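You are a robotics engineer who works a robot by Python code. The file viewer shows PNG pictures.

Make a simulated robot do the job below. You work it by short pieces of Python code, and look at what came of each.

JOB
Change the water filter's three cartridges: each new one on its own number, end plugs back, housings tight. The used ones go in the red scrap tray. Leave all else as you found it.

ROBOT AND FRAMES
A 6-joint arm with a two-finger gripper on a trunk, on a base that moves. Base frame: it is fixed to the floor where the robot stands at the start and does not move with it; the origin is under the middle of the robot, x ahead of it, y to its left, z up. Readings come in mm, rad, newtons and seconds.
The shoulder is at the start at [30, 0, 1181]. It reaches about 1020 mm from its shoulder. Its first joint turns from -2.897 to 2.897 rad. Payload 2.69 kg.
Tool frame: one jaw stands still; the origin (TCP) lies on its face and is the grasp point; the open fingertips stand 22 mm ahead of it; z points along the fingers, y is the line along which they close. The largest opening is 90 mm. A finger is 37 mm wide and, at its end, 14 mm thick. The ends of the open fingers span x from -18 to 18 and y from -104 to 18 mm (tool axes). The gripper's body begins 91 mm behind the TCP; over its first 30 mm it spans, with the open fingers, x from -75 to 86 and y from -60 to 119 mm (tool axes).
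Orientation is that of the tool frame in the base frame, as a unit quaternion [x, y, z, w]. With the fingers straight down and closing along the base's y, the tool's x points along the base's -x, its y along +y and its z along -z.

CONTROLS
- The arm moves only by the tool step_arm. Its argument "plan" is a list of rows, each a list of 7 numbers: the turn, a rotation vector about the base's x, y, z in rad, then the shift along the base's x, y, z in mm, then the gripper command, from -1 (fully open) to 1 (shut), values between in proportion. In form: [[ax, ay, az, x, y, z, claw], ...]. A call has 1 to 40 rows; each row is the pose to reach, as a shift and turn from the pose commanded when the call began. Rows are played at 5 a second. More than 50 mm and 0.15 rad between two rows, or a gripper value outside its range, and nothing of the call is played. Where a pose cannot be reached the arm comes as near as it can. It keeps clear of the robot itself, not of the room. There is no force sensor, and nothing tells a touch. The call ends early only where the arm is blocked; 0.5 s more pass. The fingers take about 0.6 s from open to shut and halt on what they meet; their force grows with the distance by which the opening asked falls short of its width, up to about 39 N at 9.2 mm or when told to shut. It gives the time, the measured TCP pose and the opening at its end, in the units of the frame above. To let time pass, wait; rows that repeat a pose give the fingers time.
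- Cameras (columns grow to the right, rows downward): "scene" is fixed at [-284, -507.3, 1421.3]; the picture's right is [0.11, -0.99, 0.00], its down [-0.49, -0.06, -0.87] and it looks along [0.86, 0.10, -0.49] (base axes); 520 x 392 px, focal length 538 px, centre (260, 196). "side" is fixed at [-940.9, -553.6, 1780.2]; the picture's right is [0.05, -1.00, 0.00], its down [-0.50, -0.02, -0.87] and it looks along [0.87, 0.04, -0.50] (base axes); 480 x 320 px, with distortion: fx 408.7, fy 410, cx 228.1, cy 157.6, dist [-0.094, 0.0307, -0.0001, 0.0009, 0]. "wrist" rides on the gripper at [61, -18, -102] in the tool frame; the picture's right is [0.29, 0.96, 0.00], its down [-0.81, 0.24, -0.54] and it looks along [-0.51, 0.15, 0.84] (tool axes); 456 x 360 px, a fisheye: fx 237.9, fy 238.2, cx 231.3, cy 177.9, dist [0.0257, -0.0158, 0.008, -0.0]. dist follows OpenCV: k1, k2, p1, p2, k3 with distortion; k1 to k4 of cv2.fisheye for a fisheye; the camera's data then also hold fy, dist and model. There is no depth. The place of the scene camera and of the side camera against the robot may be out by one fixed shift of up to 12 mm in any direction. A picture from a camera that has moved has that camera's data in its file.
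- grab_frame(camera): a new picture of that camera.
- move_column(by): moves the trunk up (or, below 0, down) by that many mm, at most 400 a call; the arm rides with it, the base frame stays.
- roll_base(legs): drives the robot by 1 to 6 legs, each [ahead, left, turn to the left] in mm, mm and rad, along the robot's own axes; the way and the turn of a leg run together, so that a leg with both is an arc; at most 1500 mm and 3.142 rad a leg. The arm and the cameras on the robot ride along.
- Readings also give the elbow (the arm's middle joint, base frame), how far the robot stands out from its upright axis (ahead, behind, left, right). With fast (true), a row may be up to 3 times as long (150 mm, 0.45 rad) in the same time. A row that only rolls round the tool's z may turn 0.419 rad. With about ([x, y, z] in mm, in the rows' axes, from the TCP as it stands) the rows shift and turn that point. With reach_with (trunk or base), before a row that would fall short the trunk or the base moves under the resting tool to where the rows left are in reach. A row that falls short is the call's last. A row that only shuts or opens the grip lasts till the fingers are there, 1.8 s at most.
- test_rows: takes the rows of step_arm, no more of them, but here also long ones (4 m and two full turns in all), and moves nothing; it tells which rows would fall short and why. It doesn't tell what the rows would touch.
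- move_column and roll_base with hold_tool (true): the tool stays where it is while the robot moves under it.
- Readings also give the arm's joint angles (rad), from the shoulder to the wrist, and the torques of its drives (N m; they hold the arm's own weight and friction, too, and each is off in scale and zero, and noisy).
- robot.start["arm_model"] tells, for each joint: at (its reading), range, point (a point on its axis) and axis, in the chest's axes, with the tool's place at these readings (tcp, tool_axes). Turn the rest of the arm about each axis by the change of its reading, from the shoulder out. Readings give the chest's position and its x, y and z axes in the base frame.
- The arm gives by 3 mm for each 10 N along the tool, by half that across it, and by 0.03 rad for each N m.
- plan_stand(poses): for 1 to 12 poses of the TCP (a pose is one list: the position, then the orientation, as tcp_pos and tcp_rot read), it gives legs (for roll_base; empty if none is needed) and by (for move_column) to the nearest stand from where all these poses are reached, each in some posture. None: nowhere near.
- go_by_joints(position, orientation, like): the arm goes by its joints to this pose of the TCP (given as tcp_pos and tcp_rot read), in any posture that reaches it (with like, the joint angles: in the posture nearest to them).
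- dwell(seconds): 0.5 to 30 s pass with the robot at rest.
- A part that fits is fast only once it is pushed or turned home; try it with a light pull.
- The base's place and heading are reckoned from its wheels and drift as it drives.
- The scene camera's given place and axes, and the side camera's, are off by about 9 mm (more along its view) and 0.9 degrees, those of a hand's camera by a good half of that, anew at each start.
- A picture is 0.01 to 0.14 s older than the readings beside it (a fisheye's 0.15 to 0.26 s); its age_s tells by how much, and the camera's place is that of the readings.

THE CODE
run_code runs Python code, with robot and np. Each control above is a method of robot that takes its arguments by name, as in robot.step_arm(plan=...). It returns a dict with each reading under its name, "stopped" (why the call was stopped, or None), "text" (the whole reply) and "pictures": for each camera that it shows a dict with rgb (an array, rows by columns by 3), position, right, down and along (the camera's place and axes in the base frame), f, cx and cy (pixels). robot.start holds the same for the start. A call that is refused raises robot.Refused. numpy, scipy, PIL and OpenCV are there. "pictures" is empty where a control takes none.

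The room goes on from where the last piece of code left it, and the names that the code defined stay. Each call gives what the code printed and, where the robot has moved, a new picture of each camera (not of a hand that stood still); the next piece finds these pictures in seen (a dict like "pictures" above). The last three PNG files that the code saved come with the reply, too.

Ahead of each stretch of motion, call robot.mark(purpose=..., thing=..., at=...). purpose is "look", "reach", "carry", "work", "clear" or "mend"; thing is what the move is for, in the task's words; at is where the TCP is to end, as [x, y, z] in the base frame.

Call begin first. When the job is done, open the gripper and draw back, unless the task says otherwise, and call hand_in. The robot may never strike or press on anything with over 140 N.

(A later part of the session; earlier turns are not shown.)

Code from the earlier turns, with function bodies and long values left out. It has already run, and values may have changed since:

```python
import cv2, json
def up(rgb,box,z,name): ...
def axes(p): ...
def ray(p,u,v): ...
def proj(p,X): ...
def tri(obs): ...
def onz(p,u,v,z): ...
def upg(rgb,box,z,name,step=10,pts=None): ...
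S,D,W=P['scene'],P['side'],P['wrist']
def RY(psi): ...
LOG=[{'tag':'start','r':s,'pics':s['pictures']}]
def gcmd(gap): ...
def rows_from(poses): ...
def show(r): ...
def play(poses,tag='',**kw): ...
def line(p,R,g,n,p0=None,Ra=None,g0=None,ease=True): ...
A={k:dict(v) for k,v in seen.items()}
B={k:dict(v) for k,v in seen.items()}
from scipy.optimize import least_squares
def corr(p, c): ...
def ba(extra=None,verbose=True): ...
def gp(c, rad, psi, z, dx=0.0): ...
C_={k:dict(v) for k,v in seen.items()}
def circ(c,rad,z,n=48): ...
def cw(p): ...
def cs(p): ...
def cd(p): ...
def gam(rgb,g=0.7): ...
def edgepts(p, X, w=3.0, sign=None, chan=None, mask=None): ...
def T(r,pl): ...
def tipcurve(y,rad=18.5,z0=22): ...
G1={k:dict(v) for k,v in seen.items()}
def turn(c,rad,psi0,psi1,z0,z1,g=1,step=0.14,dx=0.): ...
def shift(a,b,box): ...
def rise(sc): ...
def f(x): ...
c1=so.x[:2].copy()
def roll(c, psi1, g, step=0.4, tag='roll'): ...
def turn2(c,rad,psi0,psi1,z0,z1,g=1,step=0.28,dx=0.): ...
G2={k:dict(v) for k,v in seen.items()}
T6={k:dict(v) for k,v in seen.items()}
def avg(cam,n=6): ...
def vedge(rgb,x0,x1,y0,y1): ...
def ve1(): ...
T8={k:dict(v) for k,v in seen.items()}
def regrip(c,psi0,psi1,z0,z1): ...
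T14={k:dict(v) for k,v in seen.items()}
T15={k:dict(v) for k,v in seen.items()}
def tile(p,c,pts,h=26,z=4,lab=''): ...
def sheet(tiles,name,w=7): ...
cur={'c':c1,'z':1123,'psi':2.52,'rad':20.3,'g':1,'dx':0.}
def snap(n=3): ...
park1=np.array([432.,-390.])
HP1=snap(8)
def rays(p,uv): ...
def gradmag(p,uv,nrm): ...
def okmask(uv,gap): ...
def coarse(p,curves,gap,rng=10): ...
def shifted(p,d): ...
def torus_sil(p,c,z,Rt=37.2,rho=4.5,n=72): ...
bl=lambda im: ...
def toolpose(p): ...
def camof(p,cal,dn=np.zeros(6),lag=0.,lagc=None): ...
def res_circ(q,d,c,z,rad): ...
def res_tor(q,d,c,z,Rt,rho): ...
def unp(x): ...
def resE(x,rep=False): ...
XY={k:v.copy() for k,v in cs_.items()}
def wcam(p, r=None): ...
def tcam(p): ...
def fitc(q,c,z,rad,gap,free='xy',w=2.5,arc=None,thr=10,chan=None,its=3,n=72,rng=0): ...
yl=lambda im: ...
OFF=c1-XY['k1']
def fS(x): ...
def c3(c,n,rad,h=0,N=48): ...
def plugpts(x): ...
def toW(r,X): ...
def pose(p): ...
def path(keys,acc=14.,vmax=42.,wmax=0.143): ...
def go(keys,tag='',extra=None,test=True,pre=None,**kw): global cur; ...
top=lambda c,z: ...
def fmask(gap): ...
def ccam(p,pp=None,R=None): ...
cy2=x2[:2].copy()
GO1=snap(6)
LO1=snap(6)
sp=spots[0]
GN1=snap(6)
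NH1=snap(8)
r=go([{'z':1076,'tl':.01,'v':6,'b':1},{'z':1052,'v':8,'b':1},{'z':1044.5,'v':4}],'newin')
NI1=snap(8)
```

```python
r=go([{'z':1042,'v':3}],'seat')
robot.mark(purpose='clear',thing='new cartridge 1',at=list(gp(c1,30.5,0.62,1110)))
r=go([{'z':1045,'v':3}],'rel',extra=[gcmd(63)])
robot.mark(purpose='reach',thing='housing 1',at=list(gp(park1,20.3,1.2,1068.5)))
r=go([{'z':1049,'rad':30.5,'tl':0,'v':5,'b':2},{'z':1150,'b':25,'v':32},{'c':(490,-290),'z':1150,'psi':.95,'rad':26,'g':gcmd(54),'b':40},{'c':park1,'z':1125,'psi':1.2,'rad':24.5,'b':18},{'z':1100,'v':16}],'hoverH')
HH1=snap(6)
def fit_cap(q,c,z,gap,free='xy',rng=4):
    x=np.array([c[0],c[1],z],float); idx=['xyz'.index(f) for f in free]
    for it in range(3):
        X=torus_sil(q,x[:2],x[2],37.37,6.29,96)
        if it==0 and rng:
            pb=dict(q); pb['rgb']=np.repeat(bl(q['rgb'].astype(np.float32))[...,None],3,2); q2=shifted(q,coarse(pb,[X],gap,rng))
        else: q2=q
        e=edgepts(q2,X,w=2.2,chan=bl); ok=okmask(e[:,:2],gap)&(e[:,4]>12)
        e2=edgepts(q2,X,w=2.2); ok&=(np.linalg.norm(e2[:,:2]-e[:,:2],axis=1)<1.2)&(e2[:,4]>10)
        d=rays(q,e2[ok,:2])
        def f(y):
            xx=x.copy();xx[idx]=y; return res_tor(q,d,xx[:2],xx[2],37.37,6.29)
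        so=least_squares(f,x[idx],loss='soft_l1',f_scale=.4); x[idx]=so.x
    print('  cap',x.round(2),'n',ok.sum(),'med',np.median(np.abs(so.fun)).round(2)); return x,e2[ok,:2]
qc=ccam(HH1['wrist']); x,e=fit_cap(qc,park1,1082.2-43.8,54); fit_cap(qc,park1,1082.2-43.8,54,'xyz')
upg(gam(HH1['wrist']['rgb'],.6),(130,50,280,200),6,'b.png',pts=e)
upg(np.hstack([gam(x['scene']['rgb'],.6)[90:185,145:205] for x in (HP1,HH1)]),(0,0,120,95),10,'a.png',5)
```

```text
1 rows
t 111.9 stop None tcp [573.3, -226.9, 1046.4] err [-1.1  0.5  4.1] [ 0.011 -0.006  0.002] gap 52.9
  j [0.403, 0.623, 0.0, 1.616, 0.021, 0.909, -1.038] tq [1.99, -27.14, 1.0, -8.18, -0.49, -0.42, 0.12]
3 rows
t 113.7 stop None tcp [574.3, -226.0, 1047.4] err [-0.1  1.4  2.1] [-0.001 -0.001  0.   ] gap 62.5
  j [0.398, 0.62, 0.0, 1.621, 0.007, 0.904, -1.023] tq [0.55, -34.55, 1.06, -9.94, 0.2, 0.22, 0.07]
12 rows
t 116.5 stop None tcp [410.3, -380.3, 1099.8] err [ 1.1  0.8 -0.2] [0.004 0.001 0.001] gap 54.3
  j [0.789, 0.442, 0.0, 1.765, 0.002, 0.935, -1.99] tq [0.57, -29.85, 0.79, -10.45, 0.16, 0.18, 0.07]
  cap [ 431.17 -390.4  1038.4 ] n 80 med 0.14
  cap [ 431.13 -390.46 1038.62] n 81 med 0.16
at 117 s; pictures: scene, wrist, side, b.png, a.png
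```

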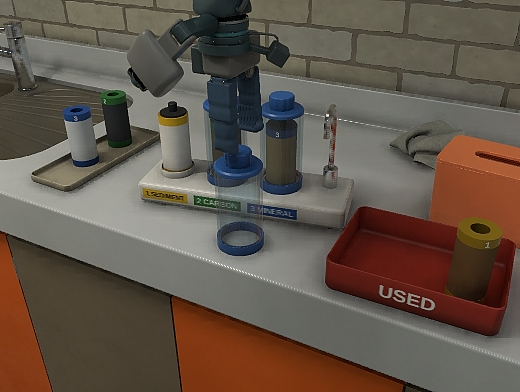

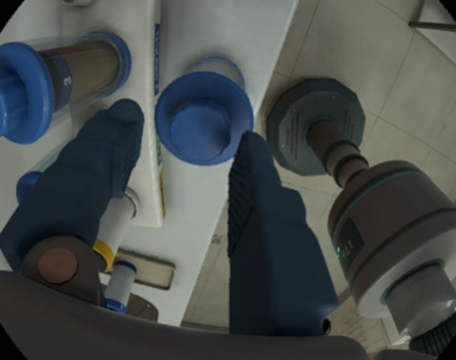

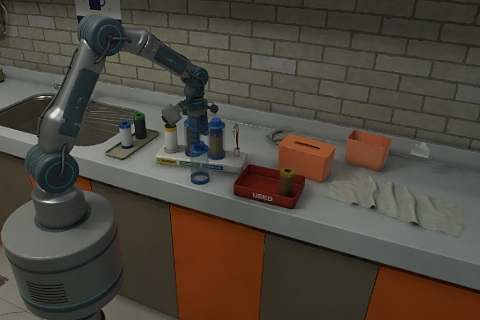

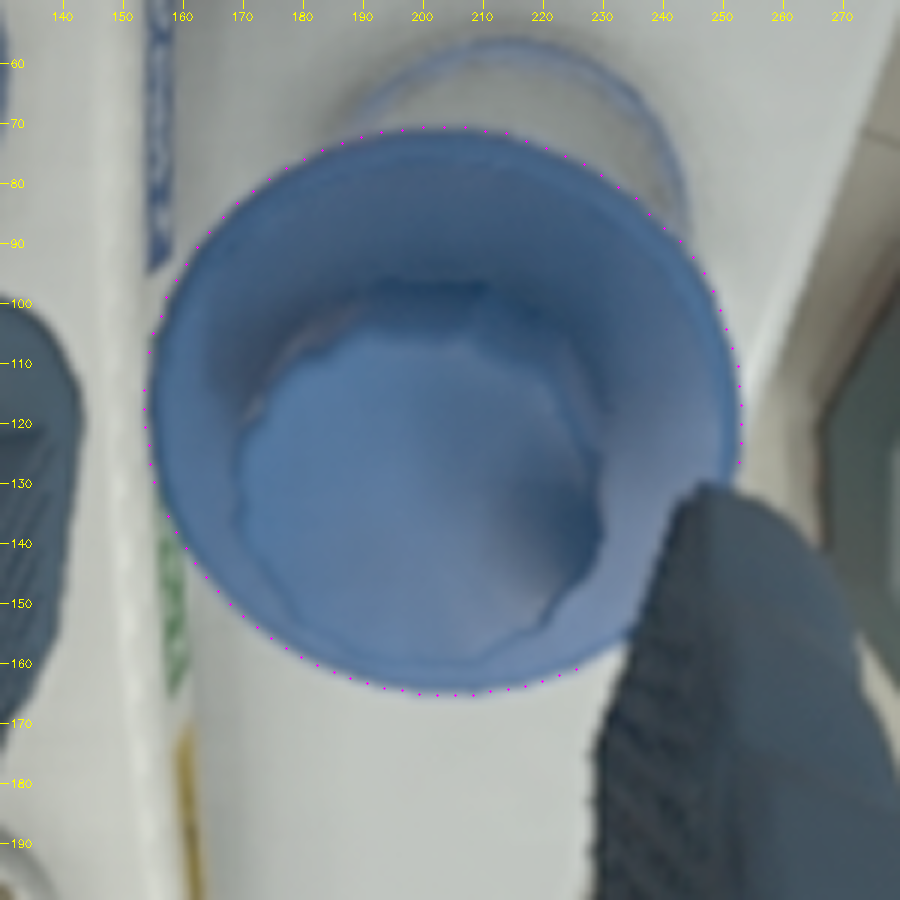

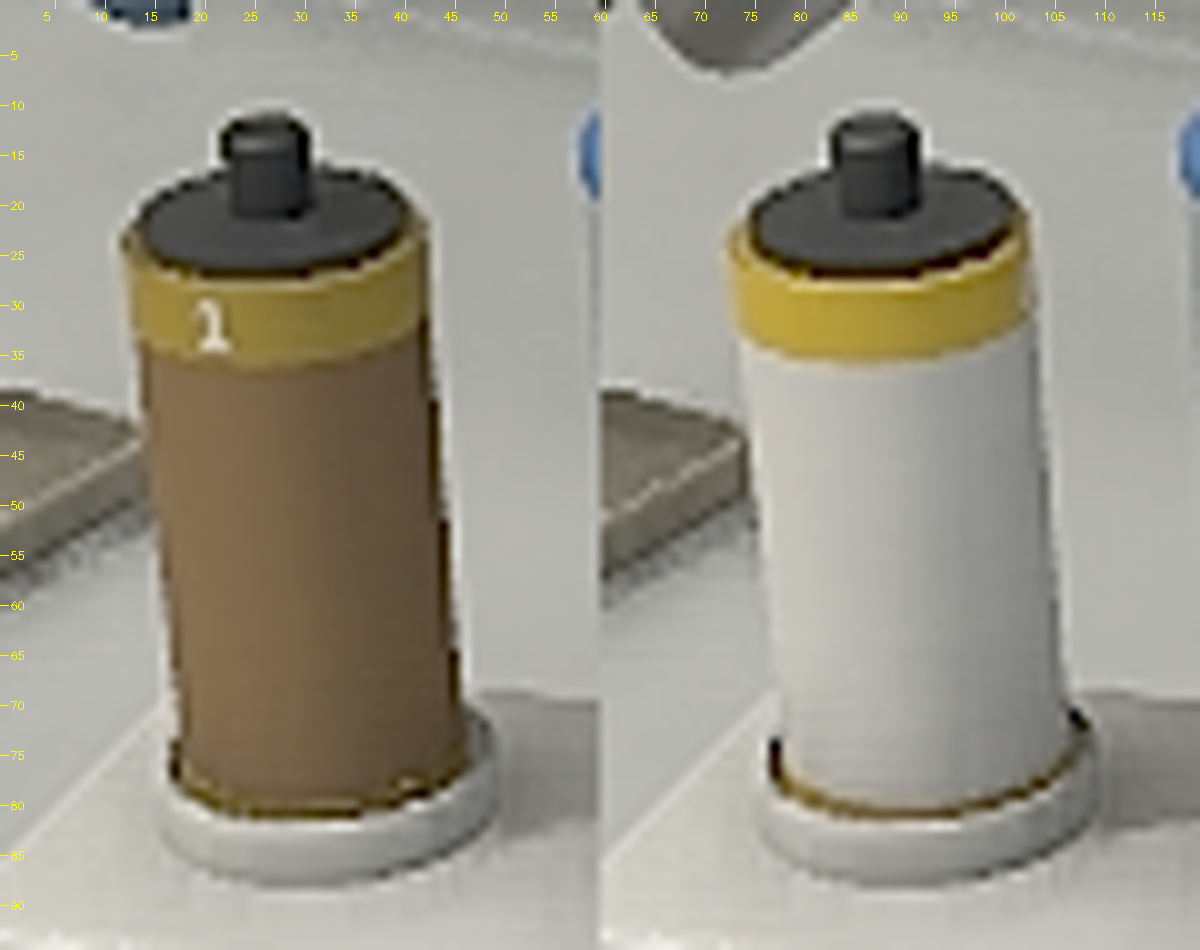

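```python
ph=np.array([431.3,-390.3])
r=go([{'c':ph,'z':1072,'rad':23,'v':14,'b':2},{'z':1068.5,'rad':20.3,'g':gcmd(45),'v':4}],'gripH',extra=[1])
GH1=snap(3)
assert 38<r['finger_gap']<42
robot.mark(purpose='carry',thing='housing 1',at=list(gp(c1,20.3,2.52,1119)))
r=go([{'z':1090,'v':14,'b':4},{'z':1215,'psi':1.35,'b':50},{'c':(500,-285),'z':1272,'psi':1.95,'b':45},{'c':c1,'z':1272,'psi':2.5,'b':14},{'z':1240,'v':14}],'overH')
OH1=snap(6)
upg(gam(OH1['scene']['rgb'],.6),(135,60,210,140),12,'a.png',5)
upg(np.hstack([gam(x['wrist']['rgb'],.6)[45:200,150:275] for x in (T15,GH1,OH1)]),(0,0,375,155),4,'b.png')
```

```text
5 rows
t 118.5 stop None tcp [412.4, -381.0, 1070.8] err [0.  1.9 2.3] [0.005 0.003 0.001] gap 39.7
  j [0.785, 0.49, 0.0, 1.778, 0.002, 0.876, -1.986] tq [0.81, -29.39, 1.07, -8.75, 0.36, 0.49, 0.06]
16 rows
t 122.2 stop None tcp [579.2, -263.2, 1240.3] err [1.3 2.4 0.3] [ 0.003  0.003 -0.001] gap 39.7
  j [0.45, 0.501, 0.0, 1.271, 0.003, 1.368, -2.95] tq [1.25, -34.71, 0.92, -12.84, 0.29, 0.36, -0.05]
at 122 s; pictures: scene, wrist, side, a.png, b.png
```

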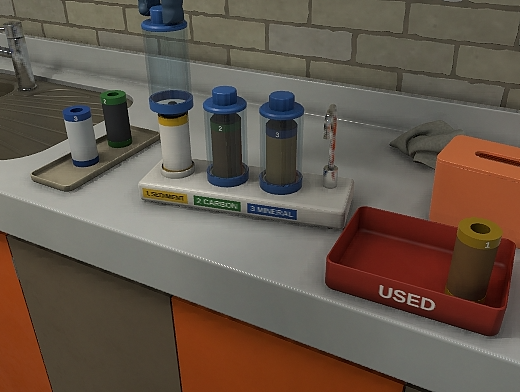

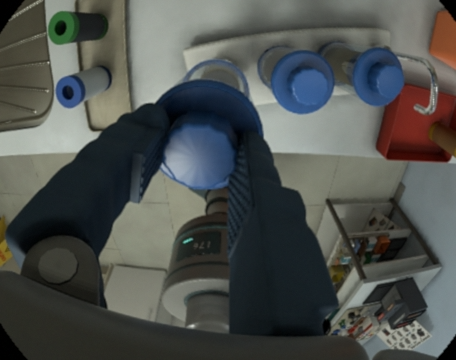

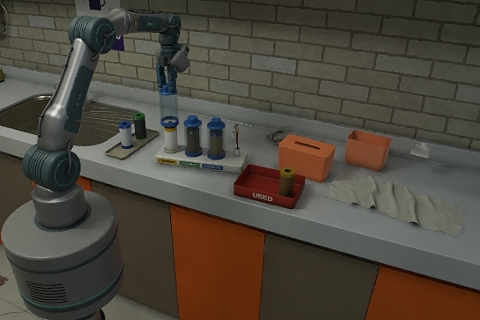

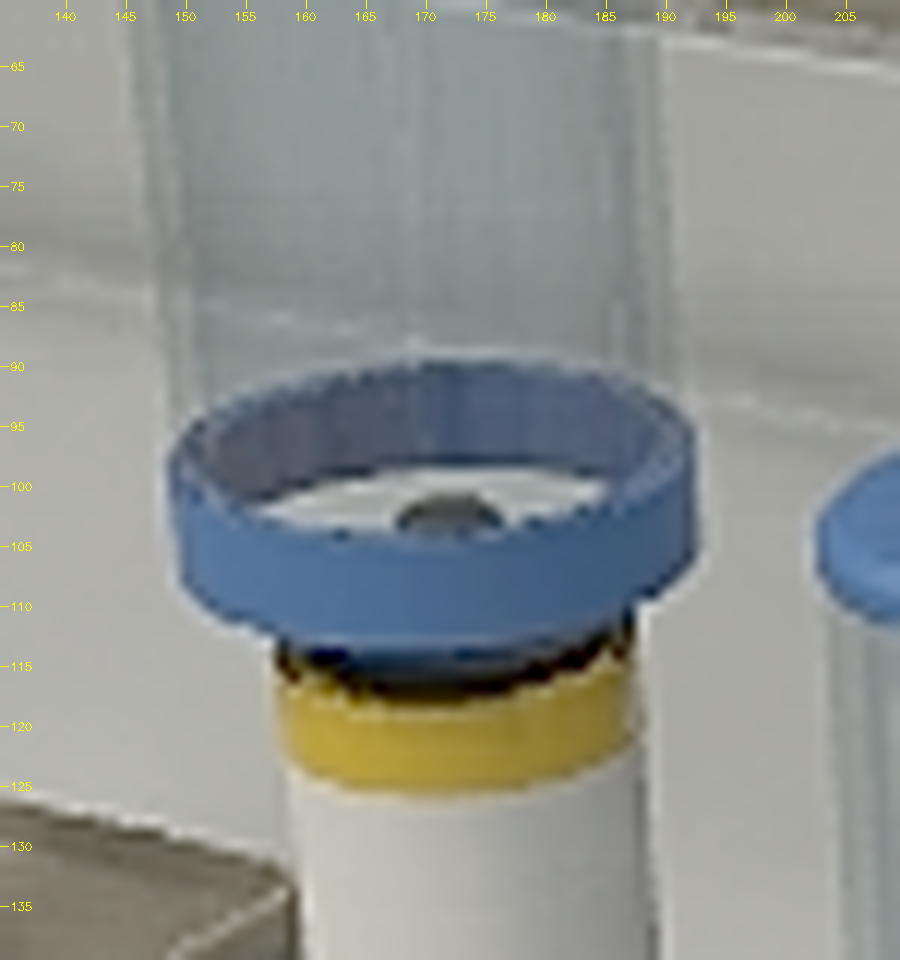

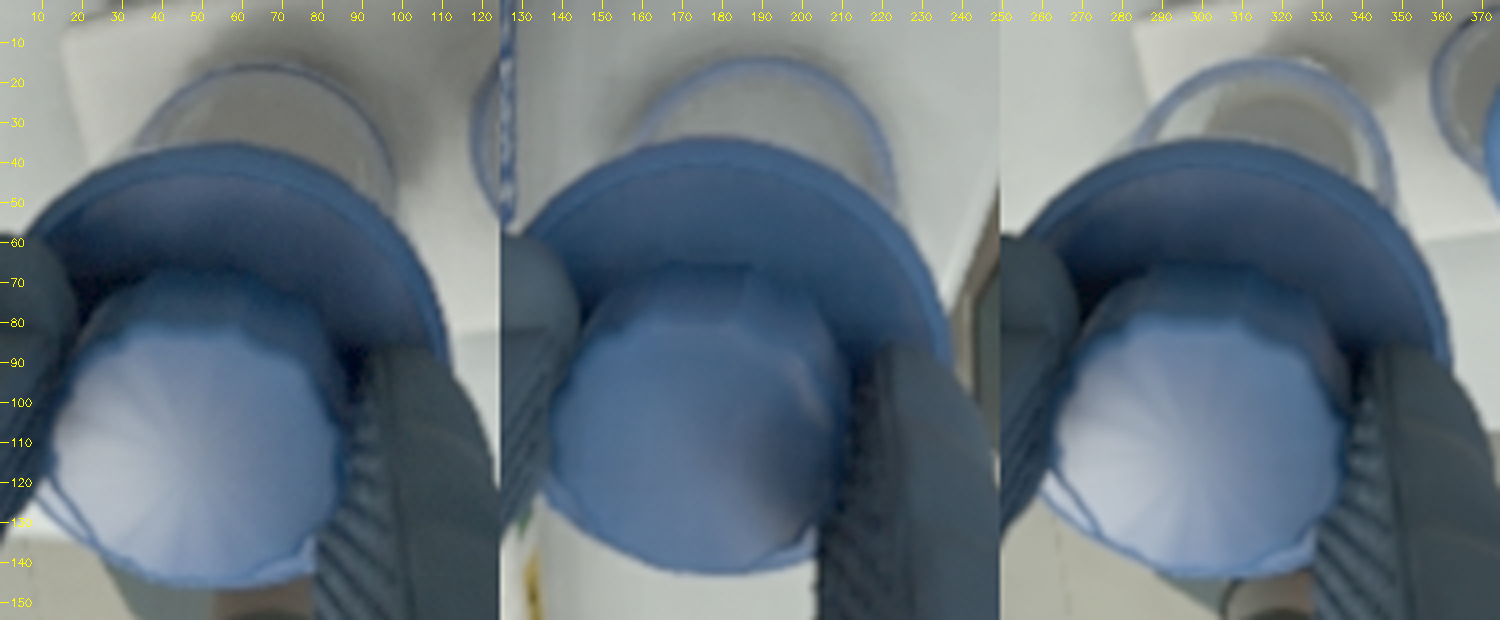

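```python
def inhand(p,hz0=30.):
    qt=tcam(p); x,e=fit_cap(qt,[0,-20.3],-hz0,40,'xyz',rng=3)
    zc=x[2]-138.4+18
    x2,e2=fitc(qt,[0,-20.3],x[2]-138.4,38.3,40,'xy',arc=lambda a,e:e[:,1]<80,thr=6,n=144,chan=bl,w=3)
    return x,x2,np.vstack([e,e2])
for nm,pp in[('G2',G2),('T6',T6),('T8',T8),('T15',T15),('GH1',GH1),('OH1',OH1)]:
    print(nm); x,x2,e=inhand(pp['wrist'])
upg(gam(OH1['wrist']['rgb'],.6),(150,45,275,200),6,'b.png',pts=e)
```

```text
G2
  cap [  0.4  -20.27 -31.58] n 48 med 0.21
  fit [   0.82  -20.45 -169.98   38.3 ] n 52 med 0.28
T6
  cap [  0.35 -20.21 -31.43] n 47 med 0.33
  fit [   0.71  -20.75 -169.83   38.3 ] n 52 med 0.13
T8
  cap [  0.26 -20.28 -31.29] n 47 med 0.37
  fit [  -0.75  -21.47 -169.69   38.3 ] n 49 med 0.21
T15
  cap [ -0.33 -20.12 -28.9 ] n 43 med 0.24
  fit [  -0.42  -21.   -167.3    38.3 ] n 54 med 0.23
GH1
  cap [ -0.66 -20.31 -31.66] n 51 med 0.14
  fit [  -1.57  -22.11 -170.06   38.3 ] n 55 med 0.23
OH1
  cap [ -0.6  -20.17 -31.33] n 45 med 0.2
  fit [  -1.09  -21.29 -169.73   38.3 ] n 54 med 0.17
at 122 s; pictures: b.png
```

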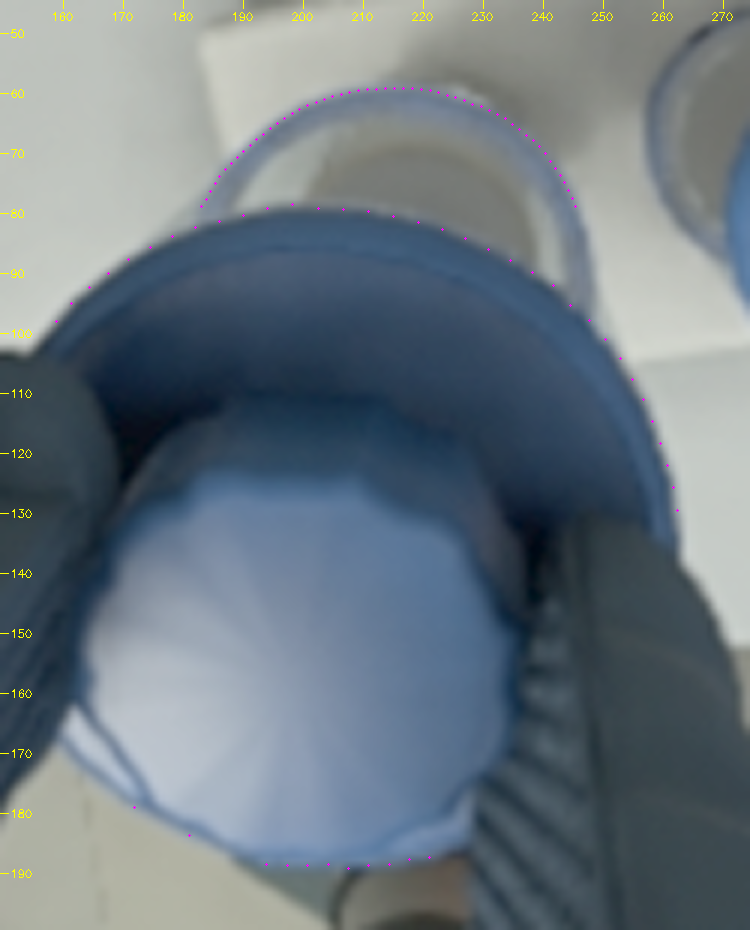

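```python
r=go([{'z':1215,'dx':1.1,'v':14,'b':5},{'z':1150,'v':26,'b':5},{'z':1131,'v':10}],'downH')
DH1=snap(6)
def collar_u(im,v0,v1,u0=150,u1=203):
    b=bl(im.astype(np.float32))[v0:v1,u0:u1].mean(0); 
    return b
upg(np.hstack([gam(x['scene']['rgb'],.6)[140:185,148:205] for x in (G1,T15,DH1)]),(0,0,171,45),8,'a.png',5)
qs=cs(DH1['scene'])
def scol(S_,z,c):
    q=cs(S_); a=lambda a,e:(np.abs(((a-195+180)%360)-180)<100)
    return fitc(q,c,z,38.3,0,'yz',arc=a,chan=bl,thr=8,w=2.5)[0]
ref1=scol(A['scene'],942,XY['k1']); scol(T15['scene'],953,XY['k1']); scol(DH1['scene'],961,XY['k1'])
```

```text
7 rows
t 123.9 stop None tcp [576.8, -264.5, 1132.0] err [-0.2  0.4  1. ] [ 0.005  0.003 -0.001] gap 39.7
  j [0.45, 0.565, 0.0, 1.464, 0.003, 1.114, -2.95] tq [0.29, -34.78, 1.59, -12.28, 0.23, 0.32, 0.11]
  fit [ 589.6  -247.8   938.96   38.3 ] n 40 med 0.1
  fit [ 589.6  -247.    952.24   38.3 ] n 40 med 0.19
  fit [ 589.6  -246.7   956.84   38.3 ] n 40 med 0.48
at 124 s; pictures: scene, wrist, side, a.png
```

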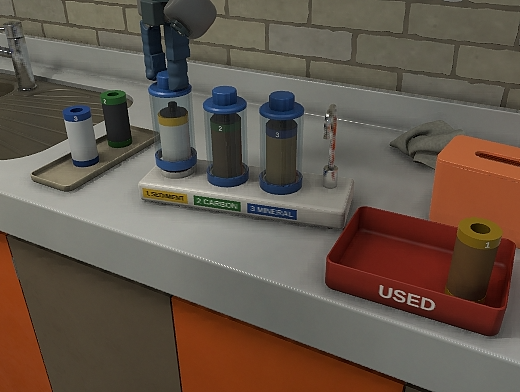

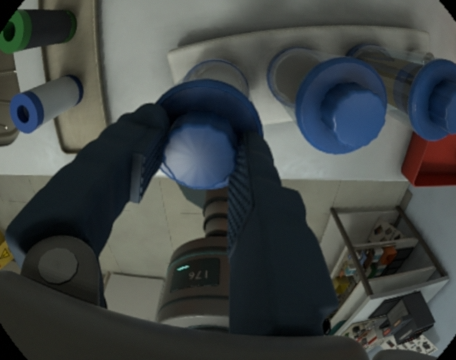

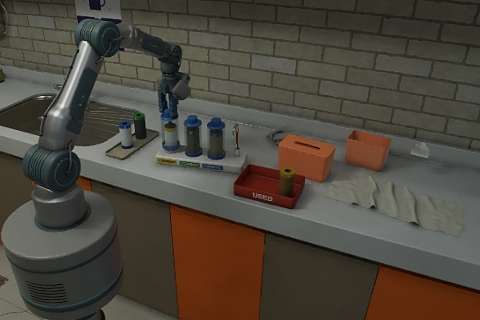

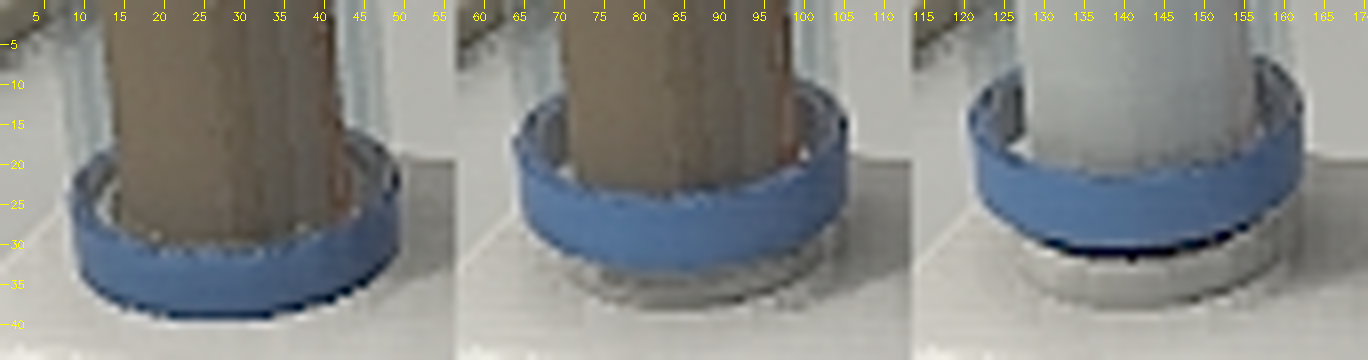

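```python
r=go([{'c':c1+[.2,-.6],'z':1126,'v':4,'b':1},{'z':1117,'v':3.5}],'onthread')
OT1=snap(6)
scol(OT1['scene'],946,XY['k1'])
upg(np.hstack([gam(x['scene']['rgb'],.6)[140:185,148:205] for x in (G1,T14,OT1)]),(0,0,171,45),8,'a.png',5)
print(vedge(OT1['scene']['rgb'],166,186,174,183))
```

```text
4 rows
t 125.0 stop None tcp [577.1, -263.4, 1121.2] err [-0.1  2.1  4.2] [ 0.003  0.003 -0.001] gap 39.7
  j [0.45, 0.576, 0.0, 1.475, 0.002, 1.091, -2.95] tq [1.19, -27.71, 0.61, -8.64, 0.05, -0.6, 0.07]
  fit [ 589.6  -247.79  947.13   38.3 ] n 40 med 0.29
176.3
at 125 s; pictures: scene, wrist, side, a.png
```

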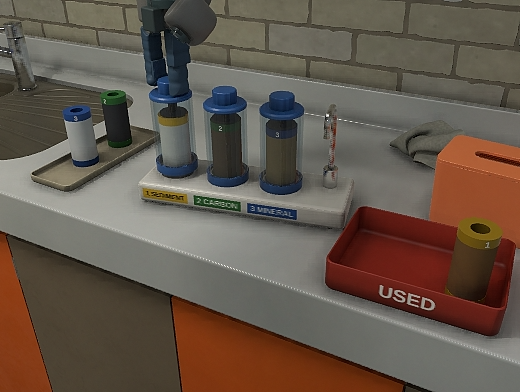

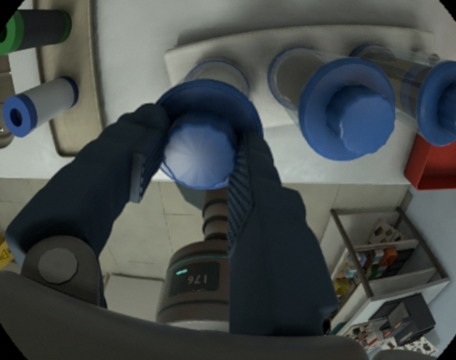

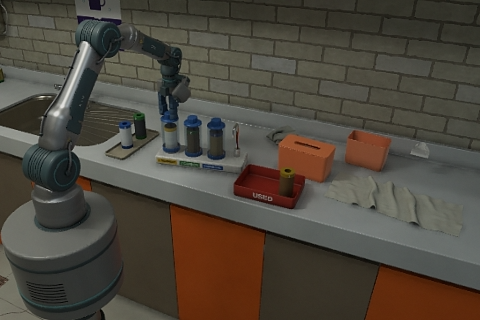

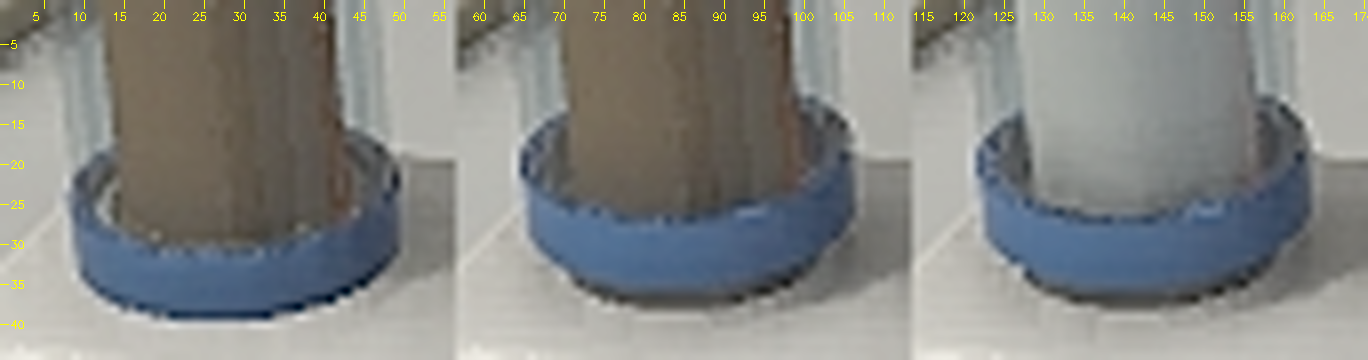

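```python
def stroke(c,psi0,psi1,z0,z1,dx=0.,tag='stroke',step=0.145):
    global cur
    a=turn(c,20.3,psi0,psi1,z0,z1,dx=dx,step=step); r=play(a,tag)
    cur=dict(cur,c=np.array(c),z=z1,psi=psi1,rad=20.3,g=1,dx=dx,tl=0.,ty=0.)
    if r['stopped']: raise Exception('stopped')
    return r
def regrip(c,psi0,psi1,z0,z1,dx=0.):
    global cur
    a=[(gp(c,20.3,psi0,z0,dx),RY(psi0),gcmd(50)),(gp(c,21.5,psi0,z0+.5,dx),RY(psi0),gcmd(50)),(gp(c,24.5,psi0,z0+1.5),RY(psi0),gcmd(50))]
    a+=turn2(c,24.5,psi0,psi1,z0+1.5,z1+1,g=gcmd(50))
    a+=[(gp(c,21,psi1,z1),RY(psi1),gcmd(46)),(gp(c,20.3,psi1,z1),RY(psi1),gcmd(44)),(gp(c,20.3,psi1,z1),RY(psi1),1)]
    r=play(a,'regrip',fast=True); cur=dict(cur,c=np.array(c),z=z1,psi=psi1,rad=20.3,g=1,dx=0.,tl=0.,ty=0.)
    if r['stopped'] or not 38<r['finger_gap']<42: raise Exception('regrip')
    return r
robot.mark(purpose='work',thing='housing 1',at=list(gp(c1,20.3,-2.9,1115.5)))
r=stroke(c1,2.5,-2.9,1117.3,1115.5,dx=1.1)
X1=snap(4); scol(X1['scene'],945,XY['k1']); print(vedge(X1['scene']['rgb'],166,186,174,183))
```

```text
t 133.0 stop None tcp [594.5, -268.2, 1120.8] err [0.6 1.1 5.3] [ 0.    -0.002  0.003] gap 39.7
  j [0.445, 0.613, 0.0, 1.415, 0.002, 1.108, 2.452] tq [1.05, -33.49, 1.13, -9.89, 0.04, 0.76, 0.04]
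  fit [ 589.6  -247.82  943.75   38.3 ] n 40 med 0.43
177.16
at 133 s; pictures: scene, wrist, side
```

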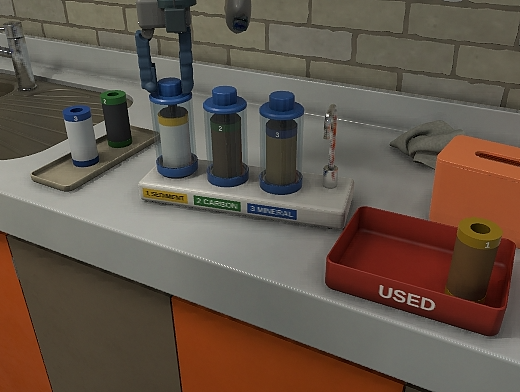

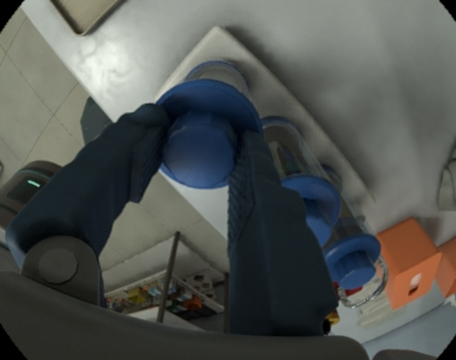

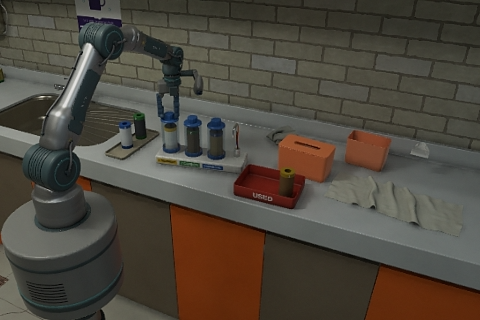

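```python
r=regrip(c1,-2.9,1.8,1116.5,1117)
r=stroke(c1,1.8,-2.9,1116.7,1114.5)
X2=snap(3); print(vedge(X2['scene']['rgb'],166,186,174,183))
r=regrip(c1,-2.9,1.8,1115,1115.2)
r=stroke(c1,1.8,-2.9,1115,1112.8)
X3=snap(3); print(vedge(X3['scene']['rgb'],166,186,174,183))
```

```text
t 138.3 stop None tcp [570.0, -253.0, 1119.0] err [-0.3  0.9  2. ] [0.005 0.006 0.006] gap 39.7
  j [0.44, 0.552, 0.0, 1.524, 0.003, 1.068, -2.248] tq [1.9, -34.4, 1.44, -9.92, -0.16, 1.03, 0.04]
t 145.3 stop None tcp [594.6, -268.4, 1116.4] err [-0.3  0.6  1.9] [-0.003 -0.004 -0.001] gap 39.7
  j [0.442, 0.62, 0.0, 1.415, -0.003, 1.101, 2.457] tq [1.38, -34.72, 0.53, -10.61, 0.13, 0.05, 0.04]
177.92
t 150.9 stop None tcp [570.2, -253.2, 1115.1] err [-0.1  0.7 -0.1] [0.004 0.005 0.006] gap 39.7
  j [0.438, 0.555, 0.0, 1.527, 0.0, 1.061, -2.244] tq [1.33, -34.18, 1.08, -11.88, 0.07, 0.13, 0.1]
t 157.9 stop None tcp [593.8, -268.0, 1114.1] err [-1.1  1.   1.3] [-0.004 -0.002 -0.001] gap 39.7
  j [0.443, 0.618, 0.0, 1.422, -0.002, 1.093, 2.459] tq [2.12, -35.14, 0.9, -10.05, 0.09, 0.77, -0.06]
178.65
at 158 s; pictures: scene, wrist, side
```

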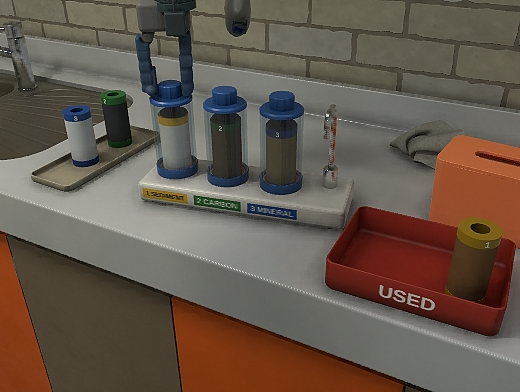

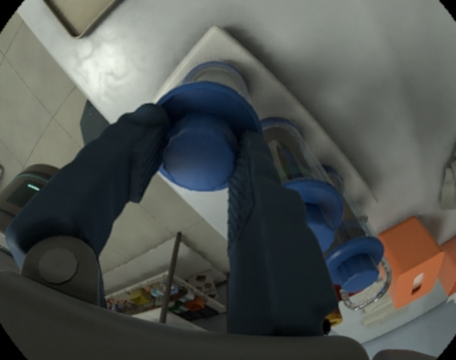

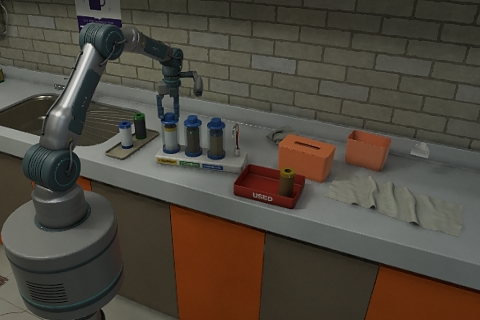

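```python
r=regrip(c1,-2.9,2.0,1113,1113.5)
r=stroke(c1,2.0,-2.1,1113.3,1111.6)
X4=snap(3); print(vedge(X4['scene']['rgb'],166,186,174,183))
ps=-2.1
for i in range(5):
    if abs(r['joint torques'][6])>0.6: break
    r=stroke(c1,ps,ps-.2,1111.6,1111.6,step=.1); ps-=.2; print(ps,ve1())
```

```text
t 163.9 stop None tcp [572.3, -256.3, 1115.8] err [0.7 1.5 2.3] [0.001 0.002 0.001] gap 39.7
  j [0.443, 0.56, 0.0, 1.518, 0.0, 1.061, -2.445] tq [-0.44, -32.53, 0.69, -9.8, 0.65, 0.7, 0.11]
t 170.1 stop None tcp [607.4, -258.4, 1113.9] err [-0.2  1.2  2.3] [ 0.004 -0.007  0.033] gap 40.5
  j [0.424, 0.639, 0.0, 1.386, 0.009, 1.108, 1.639] tq [3.24, -34.89, 1.39, -9.49, -0.04, 0.46, 0.92]
179.31
at 170 s; pictures: scene, wrist, side
```

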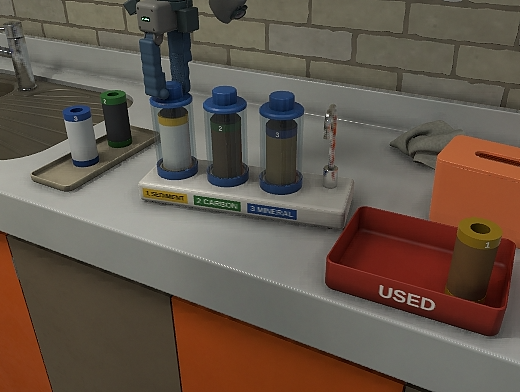

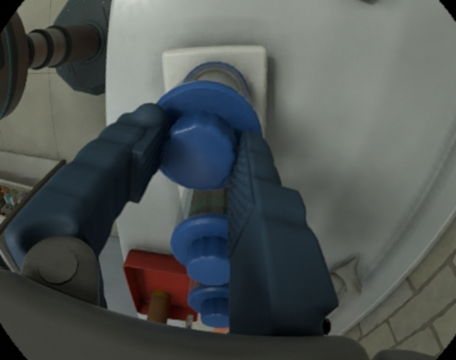

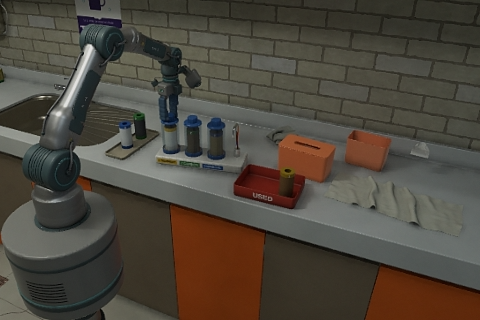

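```python
X4=snap(10); print(vedge(X4['scene']['rgb'],166,186,174,183))
r=stroke(c1,-2.1,-2.3,1111.6,1111.6,step=.07)
X5=snap(10); print(vedge(X5['scene']['rgb'],166,186,174,183))
upg(np.hstack([gam(x['wrist']['rgb'],.6)[100:200,150:250] for x in (X3,X4,X5)]),(0,0,300,100),5,'b.png')
```

```text
179.33
t 171.0 stop None tcp [605.3, -261.9, 1113.6] err [0.1 1.  2. ] [-0.001 -0.013  0.032] gap 40.1
  j [0.429, 0.632, 0.0, 1.4, 0.007, 1.096, 1.834] tq [2.52, -34.29, 1.08, -10.02, 0.04, 0.78, 0.95]
179.41
at 171 s; pictures: scene, wrist, side, b.png
```

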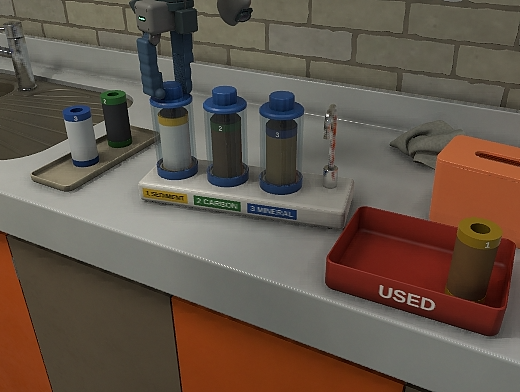

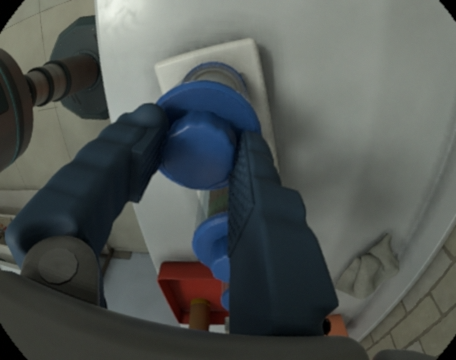

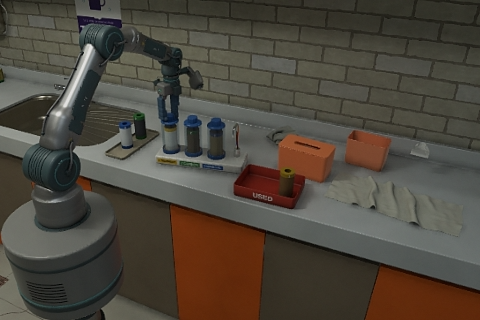

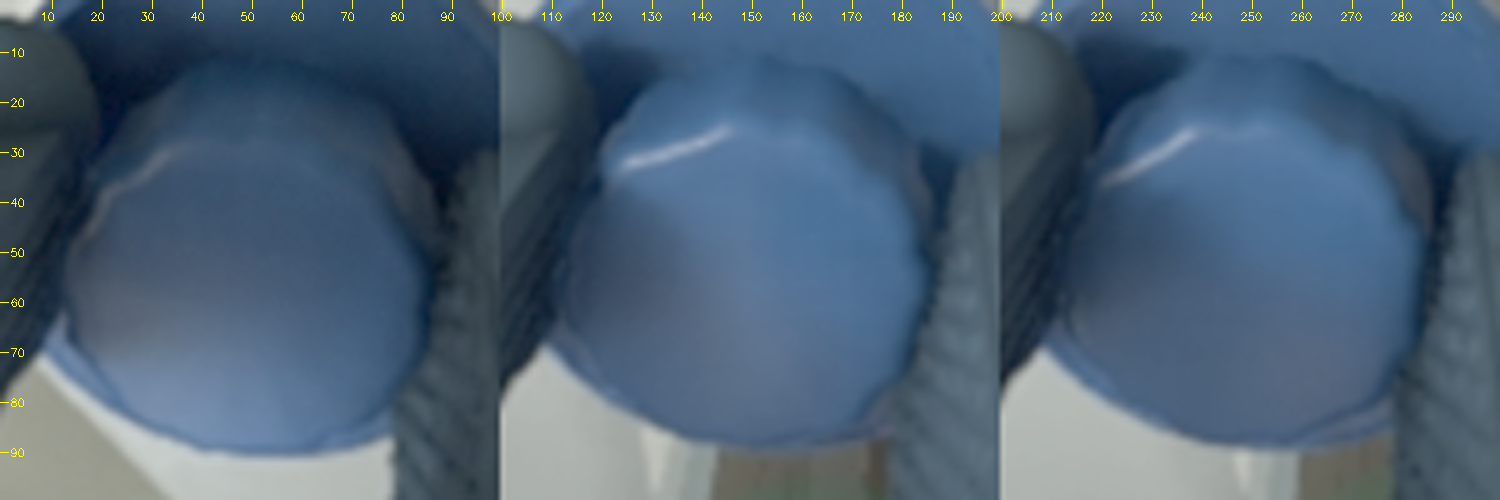

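```python
c2=XY['k2']+OFF; c3_=XY['k3']+OFF
robot.mark(purpose='clear',thing='housing 1',at=list(gp(c1,24.5,-2.3,1145)))
r=go([{'z':1112.5,'v':3,'g':gcmd(52)}],'rel',pre=[gcmd(52)])
robot.mark(purpose='reach',thing='housing 2',at=list(gp(c2,20.3,-2.85,1112)))
r=go([{'z':1116,'rad':24,'v':5,'b':2},{'z':1156,'b':14,'v':25},{'c':c2,'z':1156,'psi':-2.85,'b':14},{'z':1140,'v':14}],'hover2')
HH2=snap(8)
qc=ccam(HH2['wrist']); x,e=fit_cap(qc,c2,1082.2,52); fit_cap(qc,c2,1082.2,52,'xyz'); print(c2)
print(vedge(HH2['scene']['rgb'],166,186,174,183)); scol(HH2['scene'],940,XY['k1'])
upg(np.hstack([gam(x['scene']['rgb'],.7)[75:185,145:202] for x in (A,HH2)]),(0,0,114,110),9,'a.png',5)
```

```text
2 rows
t 171.9 stop None tcp [605.3, -261.4, 1112.7] err [0.1 1.5 0.2] [-0.003 -0.003  0.005] gap 51.9
  j [0.428, 0.637, 0.0, 1.391, 0.0, 1.107, 1.866] tq [0.67, -36.55, 0.72, -10.11, 0.08, 0.99, 0.02]
8 rows
t 173.9 stop None tcp [579.5, -370.0, 1140.5] err [-0.8  0.9  0.5] [0.003 0.005 0.004] gap 51.9
  j [0.593, 0.703, 0.0, 1.196, 0.0, 1.244, 2.251] tq [1.05, -38.28, 0.73, -10.9, 0.23, 0.07, -0.01]
  cap [ 573.64 -346.54 1082.2 ] n 75 med 0.28
  cap [ 573.24 -346.53 1081.03] n 75 med 0.16
[ 573.43912546 -347.87778949]
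179.41
  fit [ 589.6  -247.92  939.16   38.3 ] n 40 med 0.11
at 174 s; pictures: scene, wrist, side, a.png
```

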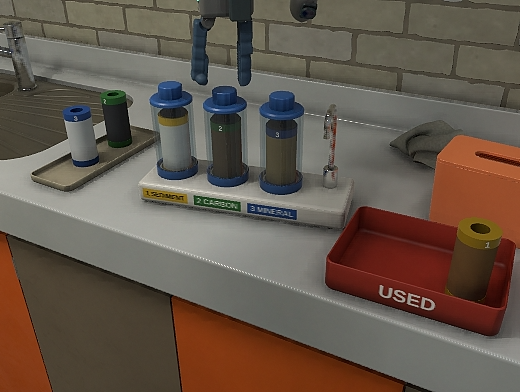

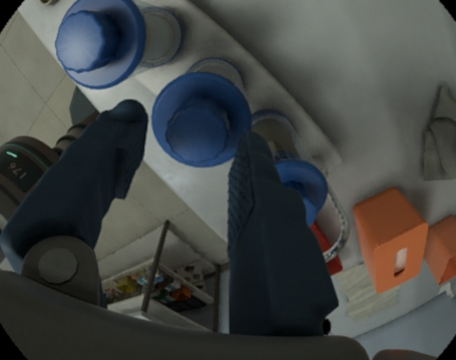

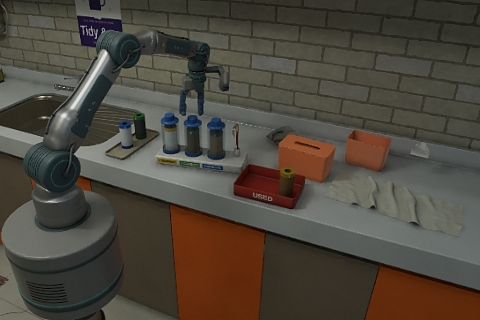

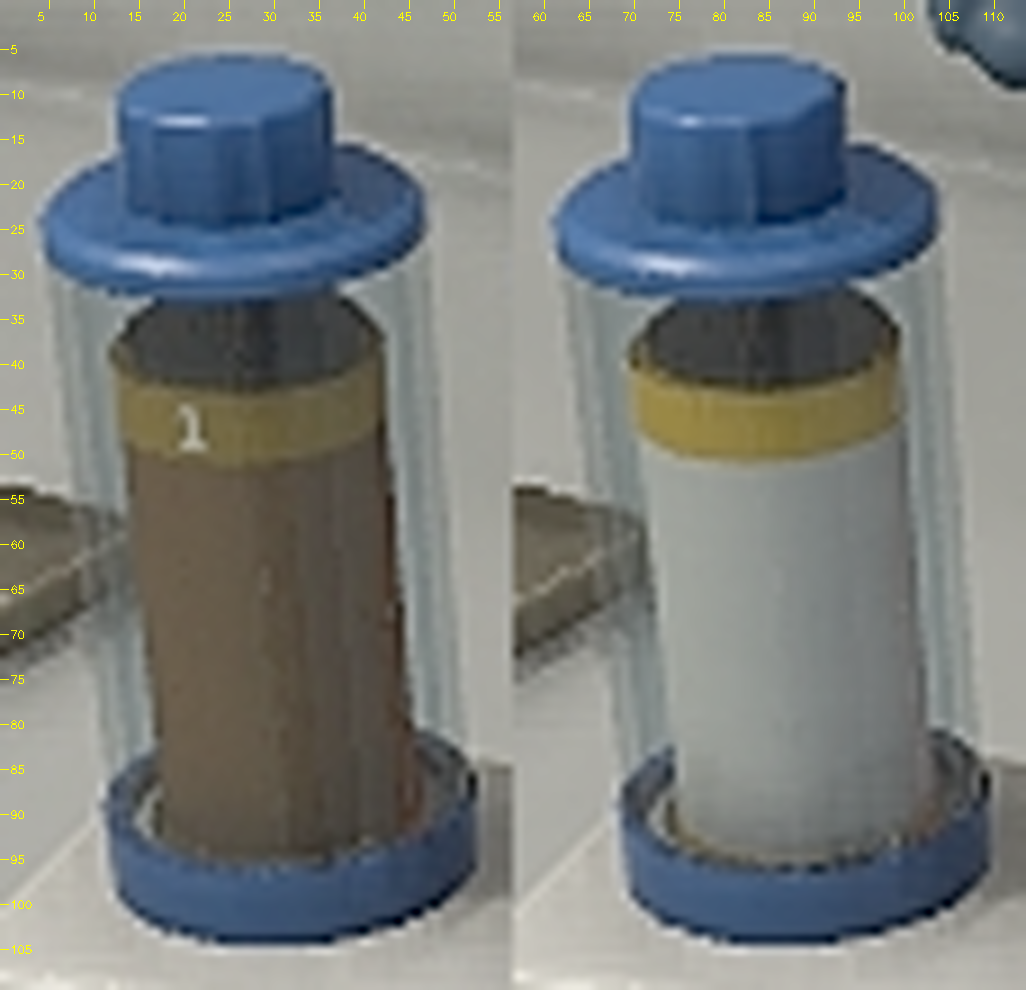

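```python
REF=np.mean([x['rgb'].astype(float) for x in (S,A['scene'],B['scene'])],0); REFAB=np.mean([x['rgb'].astype(float) for x in (A['scene'],B['scene'])],0)
def vshift(ref,im,box):
    x0,y0,x1,y1=box; a=cv2.GaussianBlur(bl(ref.astype(np.float32)),(0,0),1.); b=cv2.GaussianBlur(bl(im.astype(np.float32)),(0,0),1.)
    a_=a[y0:y1,x0:x1]; b_=b[y0:y1,x0:x1]; gy,gx=np.gradient((a+b)/2); M=np.c_[gx[y0:y1,x0:x1].ravel(),gy[y0:y1,x0:x1].ravel(),((a_+b_)/2).ravel(),np.ones(a_.size)]
    return np.linalg.lstsq(M,(a_-b_).ravel(),rcond=None)[0][:2].round(3)
for nm,im in[('C',C_['scene']['rgb']),('HH2',HH2['scene']['rgb'])]:
    print(nm,'knobtop',vshift(REFAB,im,(154,77,180,86)),'capL',vshift(REFAB,im,(146,88,158,108)),'capR',vshift(REFAB,im,(183,88,196,108)),'collar',vshift(REFAB,im,(155,173,198,184)),'ref3',vshift(REFAB,im,(257,187,304,198)))
c2=np.array([573.4,-347.2])
r=go([{'c':c2,'z':1116,'rad':23,'v':12,'b':2},{'z':1112.3,'rad':20.3,'g':gcmd(45),'v':4}],'grip2',extra=[1])
assert 38<r['finger_gap']<42
robot.mark(purpose='work',thing='housing 2',at=list(gp(c2,20.3,2.35,1115)))
r=stroke(c2,-2.85,-2.78,1112.3,1112.3)
r=stroke(c2,-2.78,-2.55,1112.3,1112.4,step=.12)
```

```text
C knobtop [0.133 0.298] capL [0.037 0.036] capR [-0.006  0.109] collar [0.035 0.001] ref3 [0.163 0.027]
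HH2 knobtop [-0.036 -0.007] capL [-0.008 -0.028] capR [-0.014 -0.015] collar [-0.009 -0.052] ref3 [0.102 0.032]
5 rows
t 176.0 stop None tcp [578.2, -365.8, 1114.4] err [-1.   0.8  2.1] [-0.004 -0.001  0.007] gap 39.9
  j [0.588, 0.707, 0.0, 1.264, -0.002, 1.164, 2.258] tq [-1.25, -38.74, 1.13, -11.11, 0.63, 0.56, 0.06]
t 176.6 stop None tcp [579.5, -366.0, 1112.3] err [-1.1  0.2  0. ] [-0.002 -0.    -0.01 ] gap 39.9
  j [0.586, 0.71, 0.0, 1.258, -0.003, 1.168, 2.204] tq [-1.51, -38.37, 0.94, -12.04, 0.67, 0.4, -0.19]
t 177.5 stop None tcp [583.7, -363.4, 1112.2] err [-1.   0.7 -0.2] [-0.004 -0.001 -0.003] gap 39.9
  j [0.579, 0.714, 0.0, 1.251, -0.003, 1.171, 1.976] tq [-0.88, -37.79, 0.79, -10.85, 0.59, 1.2, -0.17]
at 177 s; pictures: scene, wrist, side
```

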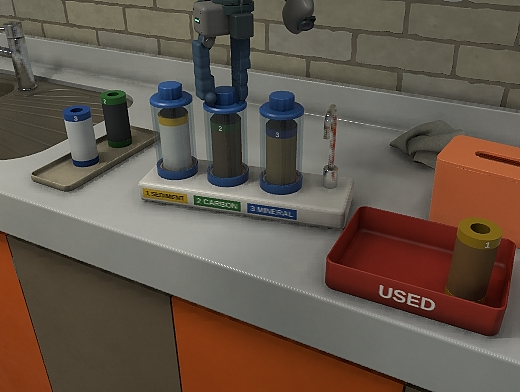

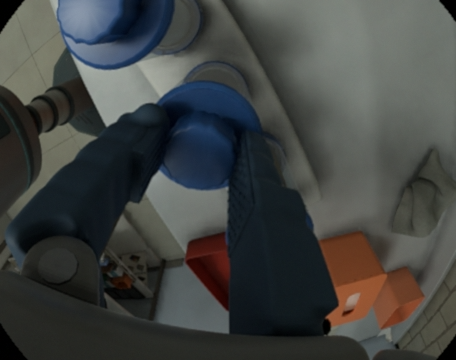

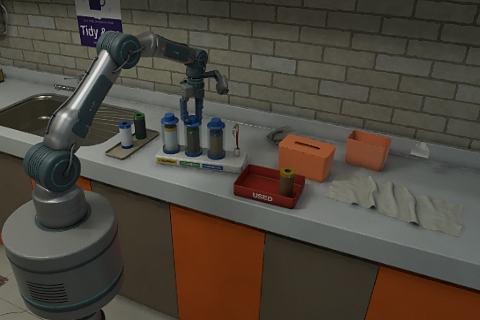

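```python
c2=np.array([573.6,-347.7])
r=stroke(c2,-2.55,2.33,1112.4,1114.7)
r=regrip(c2,2.33,-2.85,1114.5,1114.6)
r=stroke(c2,-2.85,2.33,1114.7,1116.9)
r=regrip(c2,2.33,-2.85,1116.7,1116.7)
r=stroke(c2,-2.85,2.33,1116.8,1119)
U3=snap(3); scol(U3['scene'],945,XY['k2']); ref2=scol(A['scene'],940,XY['k2'])
r=regrip(c2,2.33,-2.85,1118.8,1118.8)
r=stroke(c2,-2.85,1.6,1119.2,1123.5)
U4=snap(3); scol(U4['scene'],950,XY['k2'])
```

```text
t 184.8 stop None tcp [557.9, -360.4, 1116.0] err [-1.   1.3  1.3] [0.002 0.006 0.002] gap 39.9
  j [0.599, 0.658, 0.0, 1.344, -0.003, 1.141, -2.93] tq [-0.56, -37.54, 0.66, -10.2, 0.48, 0.77, 0.06]
t 190.8 stop None tcp [578.6, -366.7, 1115.7] err [-0.8  0.4  1.1] [0.002 0.    0.002] gap 40.2
  j [0.59, 0.709, 0.0, 1.257, 0.002, 1.175, 2.257] tq [1.37, -38.26, 0.65, -12.59, 0.15, -0.33, 0.03]
t 198.5 stop None tcp [558.0, -361.0, 1117.6] err [-0.9  0.7  0.7] [0.007 0.006 0.002] gap 40.2
  j [0.6, 0.656, 0.0, 1.346, 0.002, 1.143, -2.934] tq [1.01, -39.77, 0.71, -13.18, 0.3, 0.07, 0.0]
t 204.7 stop None tcp [579.2, -364.8, 1117.3] err [-0.2  2.3  0.6] [-0.002 -0.    -0.   ] gap 40.1
  j [0.586, 0.707, 0.0, 1.253, 0.0, 1.178, 2.264] tq [-0.52, -36.44, 1.05, -10.13, 0.59, 0.6, -0.07]
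t 212.4 stop None tcp [558.3, -361.8, 1120.2] err [-0.6 -0.1  1.2] [-0.     0.004  0.004] gap 40.1
  j [0.599, 0.653, 0.0, 1.34, -0.002, 1.148, -2.932] tq [0.26, -35.05, 0.77, -9.11, 0.34, 1.78, -0.22]
  fit [ 572.97 -347.11  945.35   38.3 ] n 40 med 0.5
  fit [ 572.97 -346.93  939.78   38.3 ] n 40 med 0.13
t 218.4 stop None tcp [577.3, -365.9, 1119.4] err [-2.1  1.2  0.6] [ 0.     0.    -0.003] gap 40.3
  j [0.588, 0.703, 0.0, 1.25, 0.0, 1.183, 2.262] tq [-0.42, -36.69, 1.35, -10.14, 0.52, 0.46, 0.01]
t 225.2 stop None tcp [553.0, -347.7, 1124.5] err [-0.3  0.6  1. ] [0.001 0.004 0.002] gap 40.3
  j [0.586, 0.62, 0.0, 1.388, -0.002, 1.133, -2.189] tq [-0.1, -37.32, 0.79, -11.41, 0.25, -0.03, 0.03]
  fit [ 572.97 -348.55  951.27   38.3 ] n 40 med 0.18
at 225 s; pictures: scene, wrist, side
```

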